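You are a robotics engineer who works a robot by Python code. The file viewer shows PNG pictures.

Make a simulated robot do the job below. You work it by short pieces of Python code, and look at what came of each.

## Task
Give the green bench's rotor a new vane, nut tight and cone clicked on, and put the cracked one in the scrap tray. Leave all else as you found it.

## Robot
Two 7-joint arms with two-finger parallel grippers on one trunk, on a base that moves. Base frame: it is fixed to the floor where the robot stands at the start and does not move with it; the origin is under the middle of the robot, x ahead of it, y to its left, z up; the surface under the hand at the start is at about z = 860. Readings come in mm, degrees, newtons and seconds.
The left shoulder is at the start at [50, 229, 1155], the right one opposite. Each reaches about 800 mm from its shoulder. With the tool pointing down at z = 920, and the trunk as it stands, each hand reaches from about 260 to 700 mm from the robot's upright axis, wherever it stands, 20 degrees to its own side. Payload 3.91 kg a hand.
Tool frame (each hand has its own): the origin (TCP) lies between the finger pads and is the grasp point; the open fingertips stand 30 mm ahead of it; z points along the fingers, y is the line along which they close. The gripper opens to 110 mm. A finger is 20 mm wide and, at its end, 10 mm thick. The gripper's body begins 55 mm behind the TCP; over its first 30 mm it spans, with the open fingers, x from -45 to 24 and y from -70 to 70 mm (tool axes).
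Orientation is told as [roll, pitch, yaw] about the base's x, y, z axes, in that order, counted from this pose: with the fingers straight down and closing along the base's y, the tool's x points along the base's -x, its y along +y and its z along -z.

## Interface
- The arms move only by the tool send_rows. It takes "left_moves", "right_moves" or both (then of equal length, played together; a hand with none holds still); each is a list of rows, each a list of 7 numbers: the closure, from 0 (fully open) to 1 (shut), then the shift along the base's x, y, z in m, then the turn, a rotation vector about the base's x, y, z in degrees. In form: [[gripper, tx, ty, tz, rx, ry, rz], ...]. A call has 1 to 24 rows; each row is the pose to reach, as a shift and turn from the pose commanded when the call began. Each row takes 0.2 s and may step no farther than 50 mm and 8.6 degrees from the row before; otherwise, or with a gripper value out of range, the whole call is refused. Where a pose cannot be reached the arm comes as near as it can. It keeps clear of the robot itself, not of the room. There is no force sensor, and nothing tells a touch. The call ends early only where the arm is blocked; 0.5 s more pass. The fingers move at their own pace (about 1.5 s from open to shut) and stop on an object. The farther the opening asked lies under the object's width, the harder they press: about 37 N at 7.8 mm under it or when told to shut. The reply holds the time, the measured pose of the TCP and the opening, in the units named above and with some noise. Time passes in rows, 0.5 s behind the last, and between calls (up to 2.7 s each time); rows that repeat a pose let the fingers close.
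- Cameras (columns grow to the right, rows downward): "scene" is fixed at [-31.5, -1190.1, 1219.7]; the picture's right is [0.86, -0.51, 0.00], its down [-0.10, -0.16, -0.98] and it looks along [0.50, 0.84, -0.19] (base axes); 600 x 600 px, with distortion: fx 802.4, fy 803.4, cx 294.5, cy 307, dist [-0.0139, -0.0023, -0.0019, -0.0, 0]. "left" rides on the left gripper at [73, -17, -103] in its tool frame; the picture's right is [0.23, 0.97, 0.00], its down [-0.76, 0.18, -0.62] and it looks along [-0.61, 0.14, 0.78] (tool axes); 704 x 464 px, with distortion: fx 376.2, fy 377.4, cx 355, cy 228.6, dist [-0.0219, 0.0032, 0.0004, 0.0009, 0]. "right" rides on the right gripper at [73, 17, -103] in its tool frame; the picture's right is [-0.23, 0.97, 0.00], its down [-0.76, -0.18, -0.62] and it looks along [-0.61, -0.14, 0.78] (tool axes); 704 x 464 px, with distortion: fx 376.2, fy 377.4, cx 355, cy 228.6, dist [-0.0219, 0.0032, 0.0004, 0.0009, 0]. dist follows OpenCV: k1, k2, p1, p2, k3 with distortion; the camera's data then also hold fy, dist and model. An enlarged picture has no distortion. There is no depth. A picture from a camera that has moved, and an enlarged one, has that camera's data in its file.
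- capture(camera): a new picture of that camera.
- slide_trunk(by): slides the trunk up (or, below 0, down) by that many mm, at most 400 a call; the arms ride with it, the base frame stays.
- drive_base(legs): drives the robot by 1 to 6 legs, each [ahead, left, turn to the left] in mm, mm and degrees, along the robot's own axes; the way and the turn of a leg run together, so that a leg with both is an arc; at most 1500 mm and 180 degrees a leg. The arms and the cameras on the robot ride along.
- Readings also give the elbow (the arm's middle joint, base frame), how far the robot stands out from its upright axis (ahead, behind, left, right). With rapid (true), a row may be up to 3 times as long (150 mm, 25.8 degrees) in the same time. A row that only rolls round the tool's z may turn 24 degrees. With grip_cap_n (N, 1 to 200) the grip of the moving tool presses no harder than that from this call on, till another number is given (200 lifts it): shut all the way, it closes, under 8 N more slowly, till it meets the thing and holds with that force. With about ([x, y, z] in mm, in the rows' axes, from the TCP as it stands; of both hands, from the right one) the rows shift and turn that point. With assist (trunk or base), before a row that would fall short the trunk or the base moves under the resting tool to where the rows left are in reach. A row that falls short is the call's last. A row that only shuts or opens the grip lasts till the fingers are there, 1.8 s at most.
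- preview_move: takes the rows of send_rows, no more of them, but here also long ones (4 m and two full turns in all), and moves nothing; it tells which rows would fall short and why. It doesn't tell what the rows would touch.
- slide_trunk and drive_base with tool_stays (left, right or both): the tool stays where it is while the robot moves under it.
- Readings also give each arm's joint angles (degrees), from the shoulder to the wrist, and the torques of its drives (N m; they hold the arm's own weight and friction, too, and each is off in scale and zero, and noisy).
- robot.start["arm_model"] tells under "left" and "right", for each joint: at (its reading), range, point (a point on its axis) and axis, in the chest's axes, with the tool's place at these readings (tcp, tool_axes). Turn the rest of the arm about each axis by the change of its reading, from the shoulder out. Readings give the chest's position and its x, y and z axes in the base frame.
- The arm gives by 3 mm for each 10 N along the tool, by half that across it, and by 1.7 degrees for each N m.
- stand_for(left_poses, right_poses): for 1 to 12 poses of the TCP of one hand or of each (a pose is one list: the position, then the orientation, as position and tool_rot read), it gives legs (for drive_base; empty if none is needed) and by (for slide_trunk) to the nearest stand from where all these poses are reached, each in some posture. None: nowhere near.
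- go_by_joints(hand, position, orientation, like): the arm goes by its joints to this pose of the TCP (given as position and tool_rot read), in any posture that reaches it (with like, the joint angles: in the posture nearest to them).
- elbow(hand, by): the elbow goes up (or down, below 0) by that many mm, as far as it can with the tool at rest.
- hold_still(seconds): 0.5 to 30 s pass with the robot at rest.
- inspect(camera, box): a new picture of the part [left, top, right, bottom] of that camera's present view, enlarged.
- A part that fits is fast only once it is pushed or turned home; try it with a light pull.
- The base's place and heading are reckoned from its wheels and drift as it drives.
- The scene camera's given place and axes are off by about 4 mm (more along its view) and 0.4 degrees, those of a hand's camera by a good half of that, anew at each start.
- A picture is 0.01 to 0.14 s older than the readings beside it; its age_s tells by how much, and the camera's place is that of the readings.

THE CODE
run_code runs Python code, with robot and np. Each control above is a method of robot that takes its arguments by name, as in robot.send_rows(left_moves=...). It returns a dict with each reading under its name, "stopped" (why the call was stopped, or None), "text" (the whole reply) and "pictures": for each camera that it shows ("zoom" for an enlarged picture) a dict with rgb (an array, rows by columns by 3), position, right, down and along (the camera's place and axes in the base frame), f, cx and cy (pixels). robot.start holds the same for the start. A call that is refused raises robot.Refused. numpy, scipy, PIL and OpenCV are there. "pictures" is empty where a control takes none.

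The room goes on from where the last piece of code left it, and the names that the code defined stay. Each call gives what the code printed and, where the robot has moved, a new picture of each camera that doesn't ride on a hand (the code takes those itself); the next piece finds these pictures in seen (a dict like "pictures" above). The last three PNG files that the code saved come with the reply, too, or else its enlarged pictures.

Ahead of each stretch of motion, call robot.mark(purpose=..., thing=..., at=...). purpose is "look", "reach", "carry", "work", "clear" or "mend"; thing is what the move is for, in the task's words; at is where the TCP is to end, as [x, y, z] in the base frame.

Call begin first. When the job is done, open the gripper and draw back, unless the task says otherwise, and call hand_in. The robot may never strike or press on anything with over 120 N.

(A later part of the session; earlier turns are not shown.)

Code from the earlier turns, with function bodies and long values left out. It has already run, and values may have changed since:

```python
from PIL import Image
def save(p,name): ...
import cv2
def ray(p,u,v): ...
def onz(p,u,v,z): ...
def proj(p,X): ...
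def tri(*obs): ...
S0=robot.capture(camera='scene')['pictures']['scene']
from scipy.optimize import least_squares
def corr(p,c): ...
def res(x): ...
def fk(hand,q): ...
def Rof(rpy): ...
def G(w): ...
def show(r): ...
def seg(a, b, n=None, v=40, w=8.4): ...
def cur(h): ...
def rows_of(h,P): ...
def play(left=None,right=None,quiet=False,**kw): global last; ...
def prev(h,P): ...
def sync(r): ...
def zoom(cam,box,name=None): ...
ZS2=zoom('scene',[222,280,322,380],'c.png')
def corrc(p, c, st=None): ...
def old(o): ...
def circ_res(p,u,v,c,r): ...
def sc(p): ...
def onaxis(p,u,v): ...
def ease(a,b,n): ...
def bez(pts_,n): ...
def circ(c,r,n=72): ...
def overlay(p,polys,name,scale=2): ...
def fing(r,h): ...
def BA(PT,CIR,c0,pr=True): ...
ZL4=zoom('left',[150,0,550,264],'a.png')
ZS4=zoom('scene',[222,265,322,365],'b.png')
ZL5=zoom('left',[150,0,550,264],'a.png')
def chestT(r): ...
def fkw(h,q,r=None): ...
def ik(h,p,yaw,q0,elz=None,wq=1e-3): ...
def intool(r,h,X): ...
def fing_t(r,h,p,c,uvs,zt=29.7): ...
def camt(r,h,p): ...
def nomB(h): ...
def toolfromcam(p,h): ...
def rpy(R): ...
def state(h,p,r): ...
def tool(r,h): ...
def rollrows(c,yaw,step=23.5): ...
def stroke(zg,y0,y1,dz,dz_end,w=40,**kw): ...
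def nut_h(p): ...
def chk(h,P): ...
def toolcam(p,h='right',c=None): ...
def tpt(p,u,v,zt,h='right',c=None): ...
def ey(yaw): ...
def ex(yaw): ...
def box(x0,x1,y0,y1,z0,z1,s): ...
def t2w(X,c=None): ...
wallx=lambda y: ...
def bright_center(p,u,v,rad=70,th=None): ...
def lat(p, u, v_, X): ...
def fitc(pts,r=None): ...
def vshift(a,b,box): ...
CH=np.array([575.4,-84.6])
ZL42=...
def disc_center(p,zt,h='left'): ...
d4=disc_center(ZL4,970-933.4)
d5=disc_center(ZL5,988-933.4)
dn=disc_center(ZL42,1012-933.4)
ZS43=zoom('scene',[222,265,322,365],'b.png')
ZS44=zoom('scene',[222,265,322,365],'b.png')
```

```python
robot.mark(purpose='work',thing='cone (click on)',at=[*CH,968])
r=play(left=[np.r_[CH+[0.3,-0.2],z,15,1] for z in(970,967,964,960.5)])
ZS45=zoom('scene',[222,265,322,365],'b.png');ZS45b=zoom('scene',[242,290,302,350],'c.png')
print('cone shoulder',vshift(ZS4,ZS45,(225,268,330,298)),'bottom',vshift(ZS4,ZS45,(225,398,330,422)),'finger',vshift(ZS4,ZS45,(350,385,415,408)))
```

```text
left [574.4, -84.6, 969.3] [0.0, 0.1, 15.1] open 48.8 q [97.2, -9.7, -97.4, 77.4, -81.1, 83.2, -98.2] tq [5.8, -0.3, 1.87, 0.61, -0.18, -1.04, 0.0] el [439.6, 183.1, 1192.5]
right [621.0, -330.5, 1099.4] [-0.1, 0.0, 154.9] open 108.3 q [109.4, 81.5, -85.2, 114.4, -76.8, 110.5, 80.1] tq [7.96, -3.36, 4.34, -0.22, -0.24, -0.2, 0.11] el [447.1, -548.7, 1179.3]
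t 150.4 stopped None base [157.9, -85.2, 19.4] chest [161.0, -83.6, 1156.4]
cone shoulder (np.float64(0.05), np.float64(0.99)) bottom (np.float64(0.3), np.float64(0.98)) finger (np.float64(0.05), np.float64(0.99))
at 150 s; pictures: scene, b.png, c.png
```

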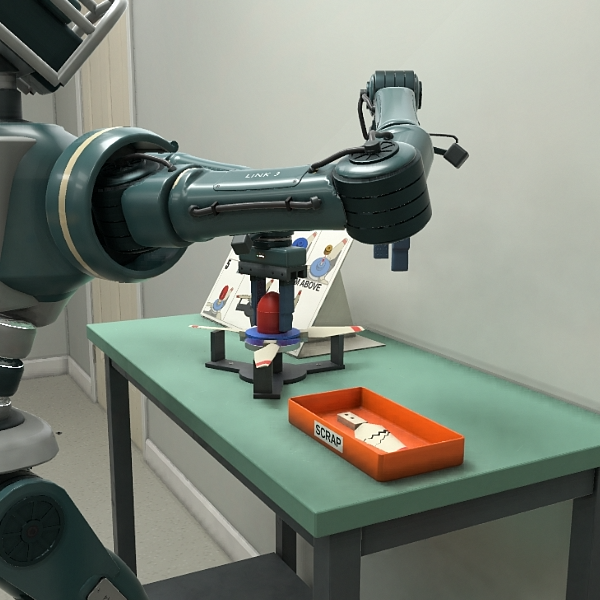

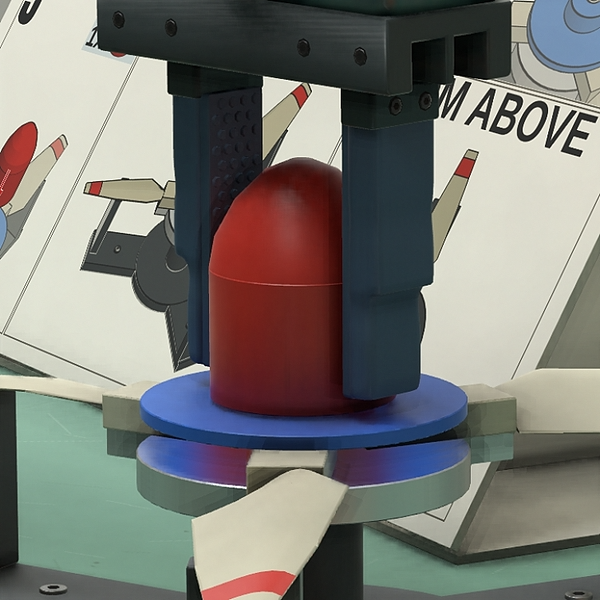

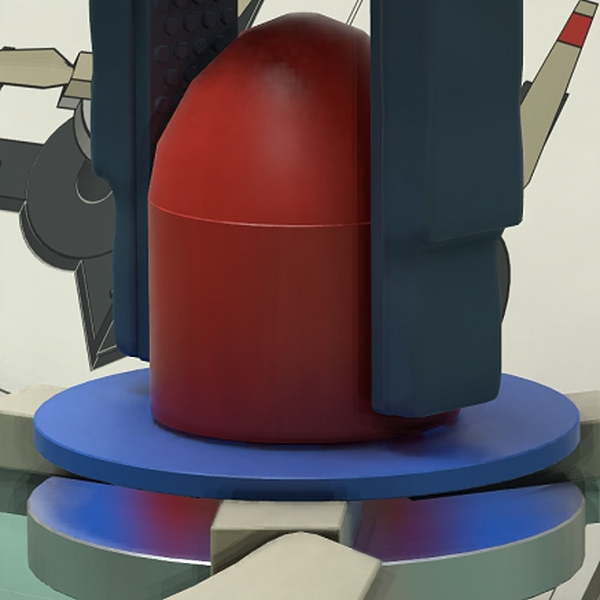

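```python
r=play(left=[np.r_[CH+[0.3,-0.2],z,15,1] for z in(964,967,969,970)])
ZS46=zoom('scene',[222,265,322,365]);ZS46b=zoom('scene',[242,290,302,350],'c.png')
print('cone shoulder px (0.16 mm)',vshift(ZS45b,ZS46b,(170,200,350,240)),'bottom',vshift(ZS45b,ZS46b,(170,420,350,455)),'finger',vshift(ZS45b,ZS46b,(385,395,490,425)))
```

```text
left [574.5, -84.6, 969.3] [0.0, 0.2, 15.1] open 48.8 q [97.3, -9.6, -97.3, 77.6, -81.0, 83.3, -98.1] tq [11.33, 0.47, 7.25, -1.56, -0.28, -0.89, -0.12] el [438.6, 181.9, 1191.8]
right [620.6, -330.0, 1099.0] [0.0, -0.1, 154.8] open 108.3 q [109.5, 81.5, -85.1, 114.4, -76.7, 110.6, 80.1] tq [8.6, -4.61, 4.24, -0.44, -0.12, -0.04, 0.12] el [443.1, -547.6, 1181.0]
t 151.3 stopped None base [157.9, -85.3, 19.4] chest [161.2, -82.7, 1156.1]
cone shoulder px (0.16 mm) (np.float64(-0.15), np.float64(0.99)) bottom (np.float64(-0.05), np.float64(1.0)) finger (np.float64(0.25), np.float64(0.99))
at 151 s; pictures: scene, c.png
```

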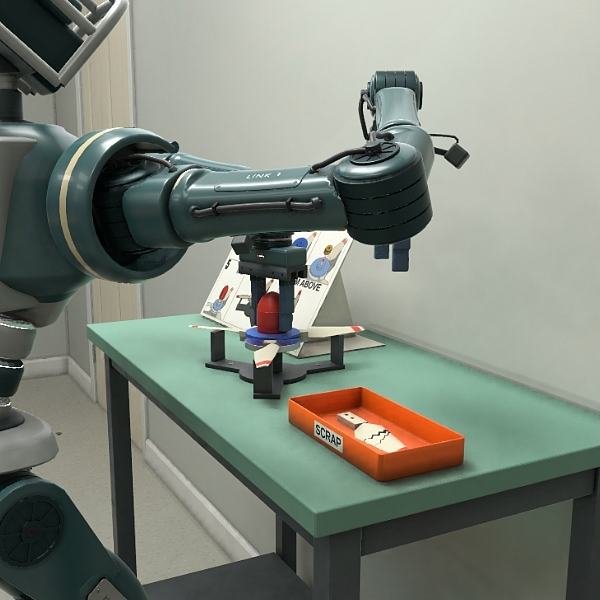

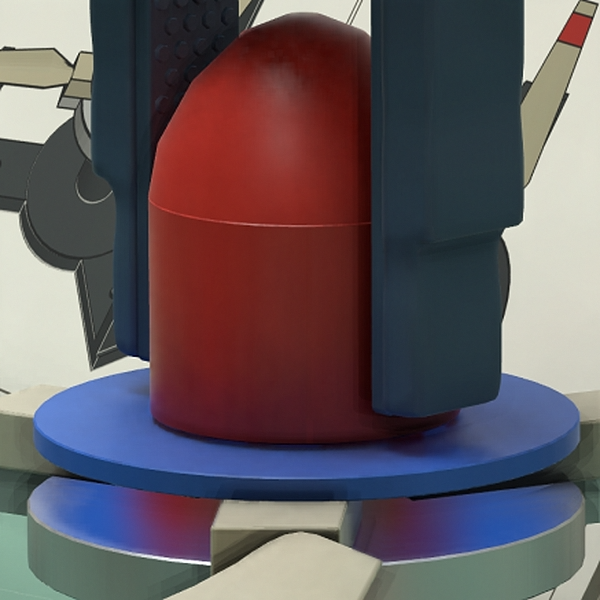

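```python
r=play(left=[np.r_[CH+[0.3,-0.2],z,15,1] for z in(971,972)])
ZS47b=zoom('scene',[242,290,302,350],'c.png')
print('cone shoulder px (0.16 mm)',vshift(ZS45b,ZS47b,(170,200,350,240)),'bottom',vshift(ZS45b,ZS47b,(170,420,350,455)),'finger',vshift(ZS45b,ZS47b,(385,395,490,425)))
```

```text
left [574.5, -84.6, 969.3] [0.0, 0.2, 15.1] open 48.8 q [97.3, -9.6, -97.3, 77.6, -81.0, 83.3, -98.1] tq [13.5, 0.78, 8.39, -1.01, -0.32, -0.8, -0.06] el [438.6, 181.9, 1191.8]
right [620.8, -330.0, 1098.9] [0.0, -0.1, 154.9] open 108.3 q [109.5, 81.5, -85.1, 114.4, -76.7, 110.6, 80.1] tq [8.08, -3.64, 4.17, -0.51, -0.14, 0.02, 0.09] el [443.1, -547.6, 1181.0]
t 151.8 stopped None base [158.0, -85.3, 19.4] chest [161.4, -82.7, 1156.2]
cone shoulder px (0.16 mm) (np.float64(-0.15), np.float64(0.99)) bottom (np.float64(-0.05), np.float64(1.0)) finger (np.float64(0.25), np.float64(0.99))
at 152 s; pictures: scene, c.png
```

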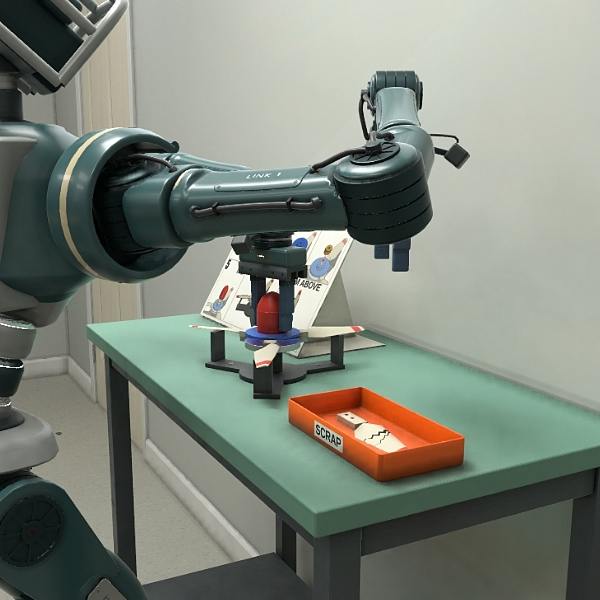

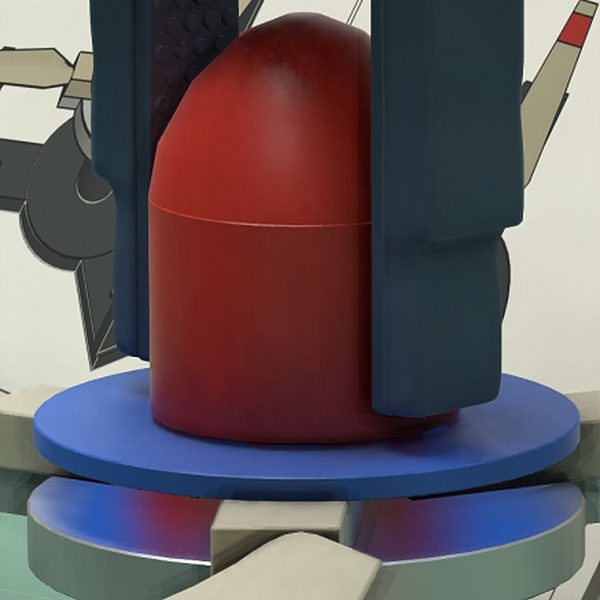

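```python
robot.mark(purpose='clear',thing='cone',at=[500,130,1110])
c2=CH+[0.3,-0.2]
P=[np.r_[c2,969,15,1],np.r_[c2,969,15,G(70)],np.r_[c2,985,15,G(78)],np.r_[c2,1012,15,G(88)],np.r_[c2,1042,15,G(98)]]
P+=bez([P[-1],[*c2,1095,15,0],[540,20,1110,15,0],[500,130,1110,15,0]],9)
chk('left',P)
r=play(left=P)
ZF=zoom('scene',[222,280,322,380],'a.png')
ZF2=zoom('scene',[170,180,480,490],'b.png')
print('cone vs start',vshift(ZS2,ZF,(225,178,380,205)),vshift(ZS2,ZF,(270,55,340,90)))
SF=robot.capture(camera='scene')['pictures']['scene']
im=np.hstack([S0['rgb'][180:520,170:520],SF['rgb'][180:520,170:520]]);Image.fromarray(im).resize((1400,680),Image.LANCZOS).save('c.png')
```

```text
14 rows, max step 41.0 0.0
left [503.3, 129.5, 1107.5] [-0.3, -0.1, 14.9] open 109.0 q [109.3, 31.5, -85.9, 106.9, -70.0, 98.2, -106.9] tq [10.71, -0.5, 5.97, -1.8, 0.09, 0.1, 0.0] el [331.7, 370.1, 1244.2]
right [621.0, -330.3, 1098.5] [-0.1, -0.1, 154.8] open 108.3 q [109.6, 81.4, -85.0, 114.3, -76.6, 110.7, 80.1] tq [8.36, -4.01, 4.35, -0.53, -0.17, 0.01, 0.13] el [449.5, -548.5, 1179.4]
t 155.5 stopped None base [158.0, -85.3, 19.4] chest [162.7, -83.8, 1155.0]
cone vs start (np.float64(0.0), np.float64(1.0)) (np.float64(-0.05), np.float64(1.0))
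at 155 s; pictures: scene, a.png, b.png, c.png
```

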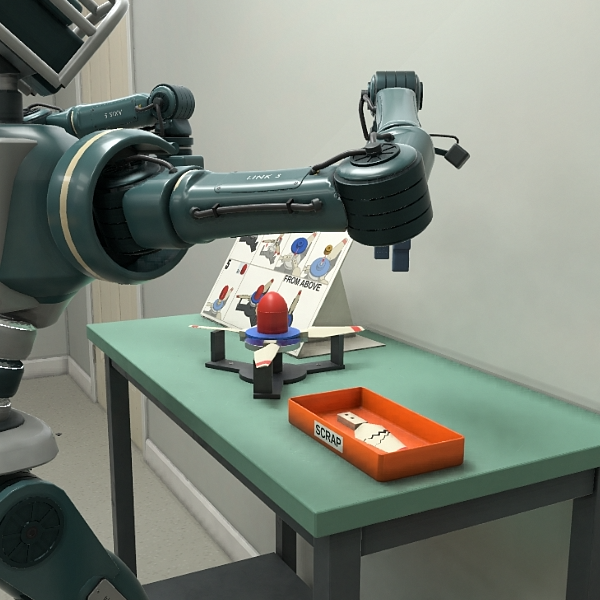

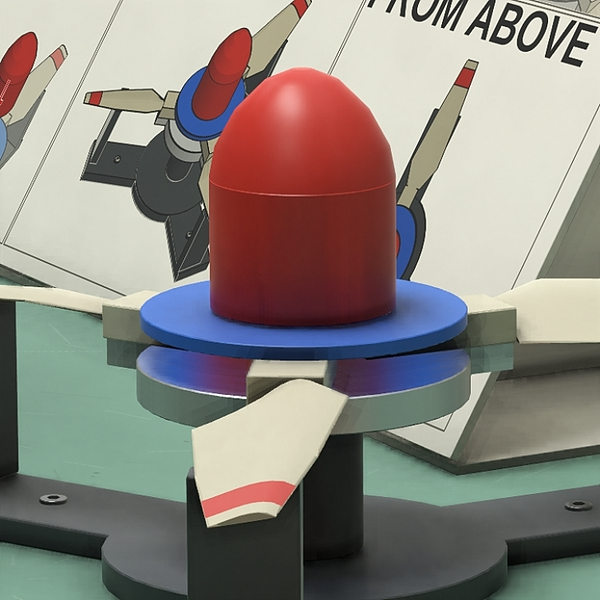

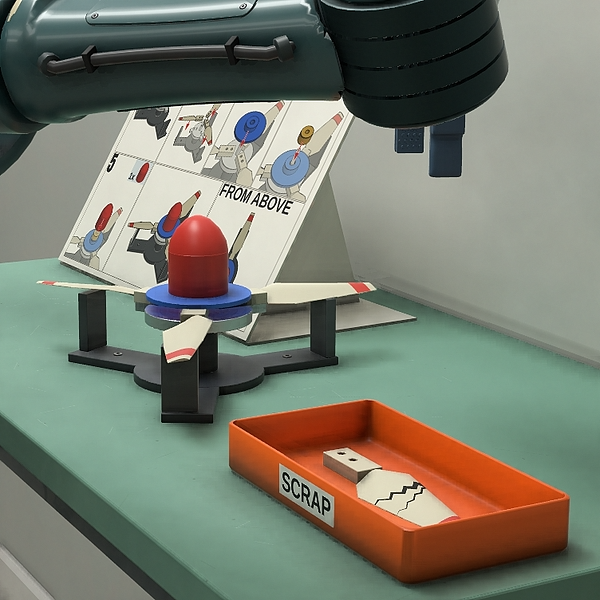

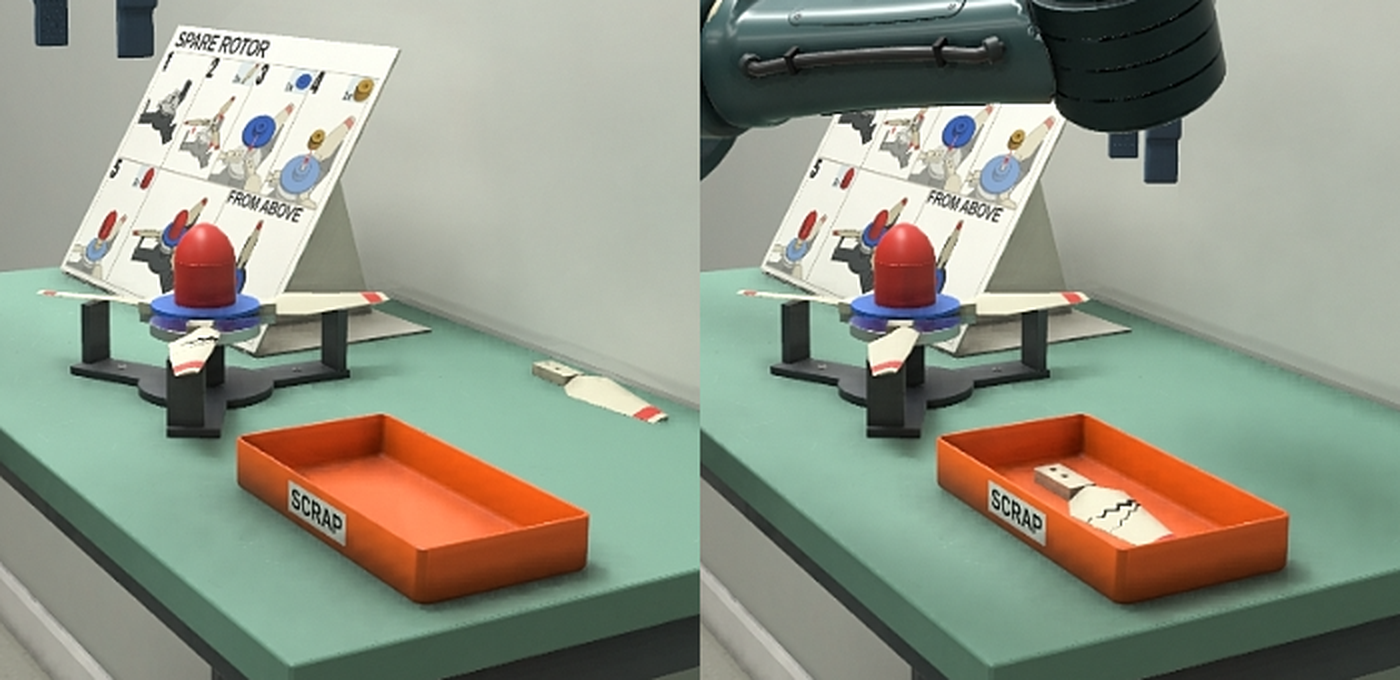

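Request:
hand_in()

```text
Handed in.
```

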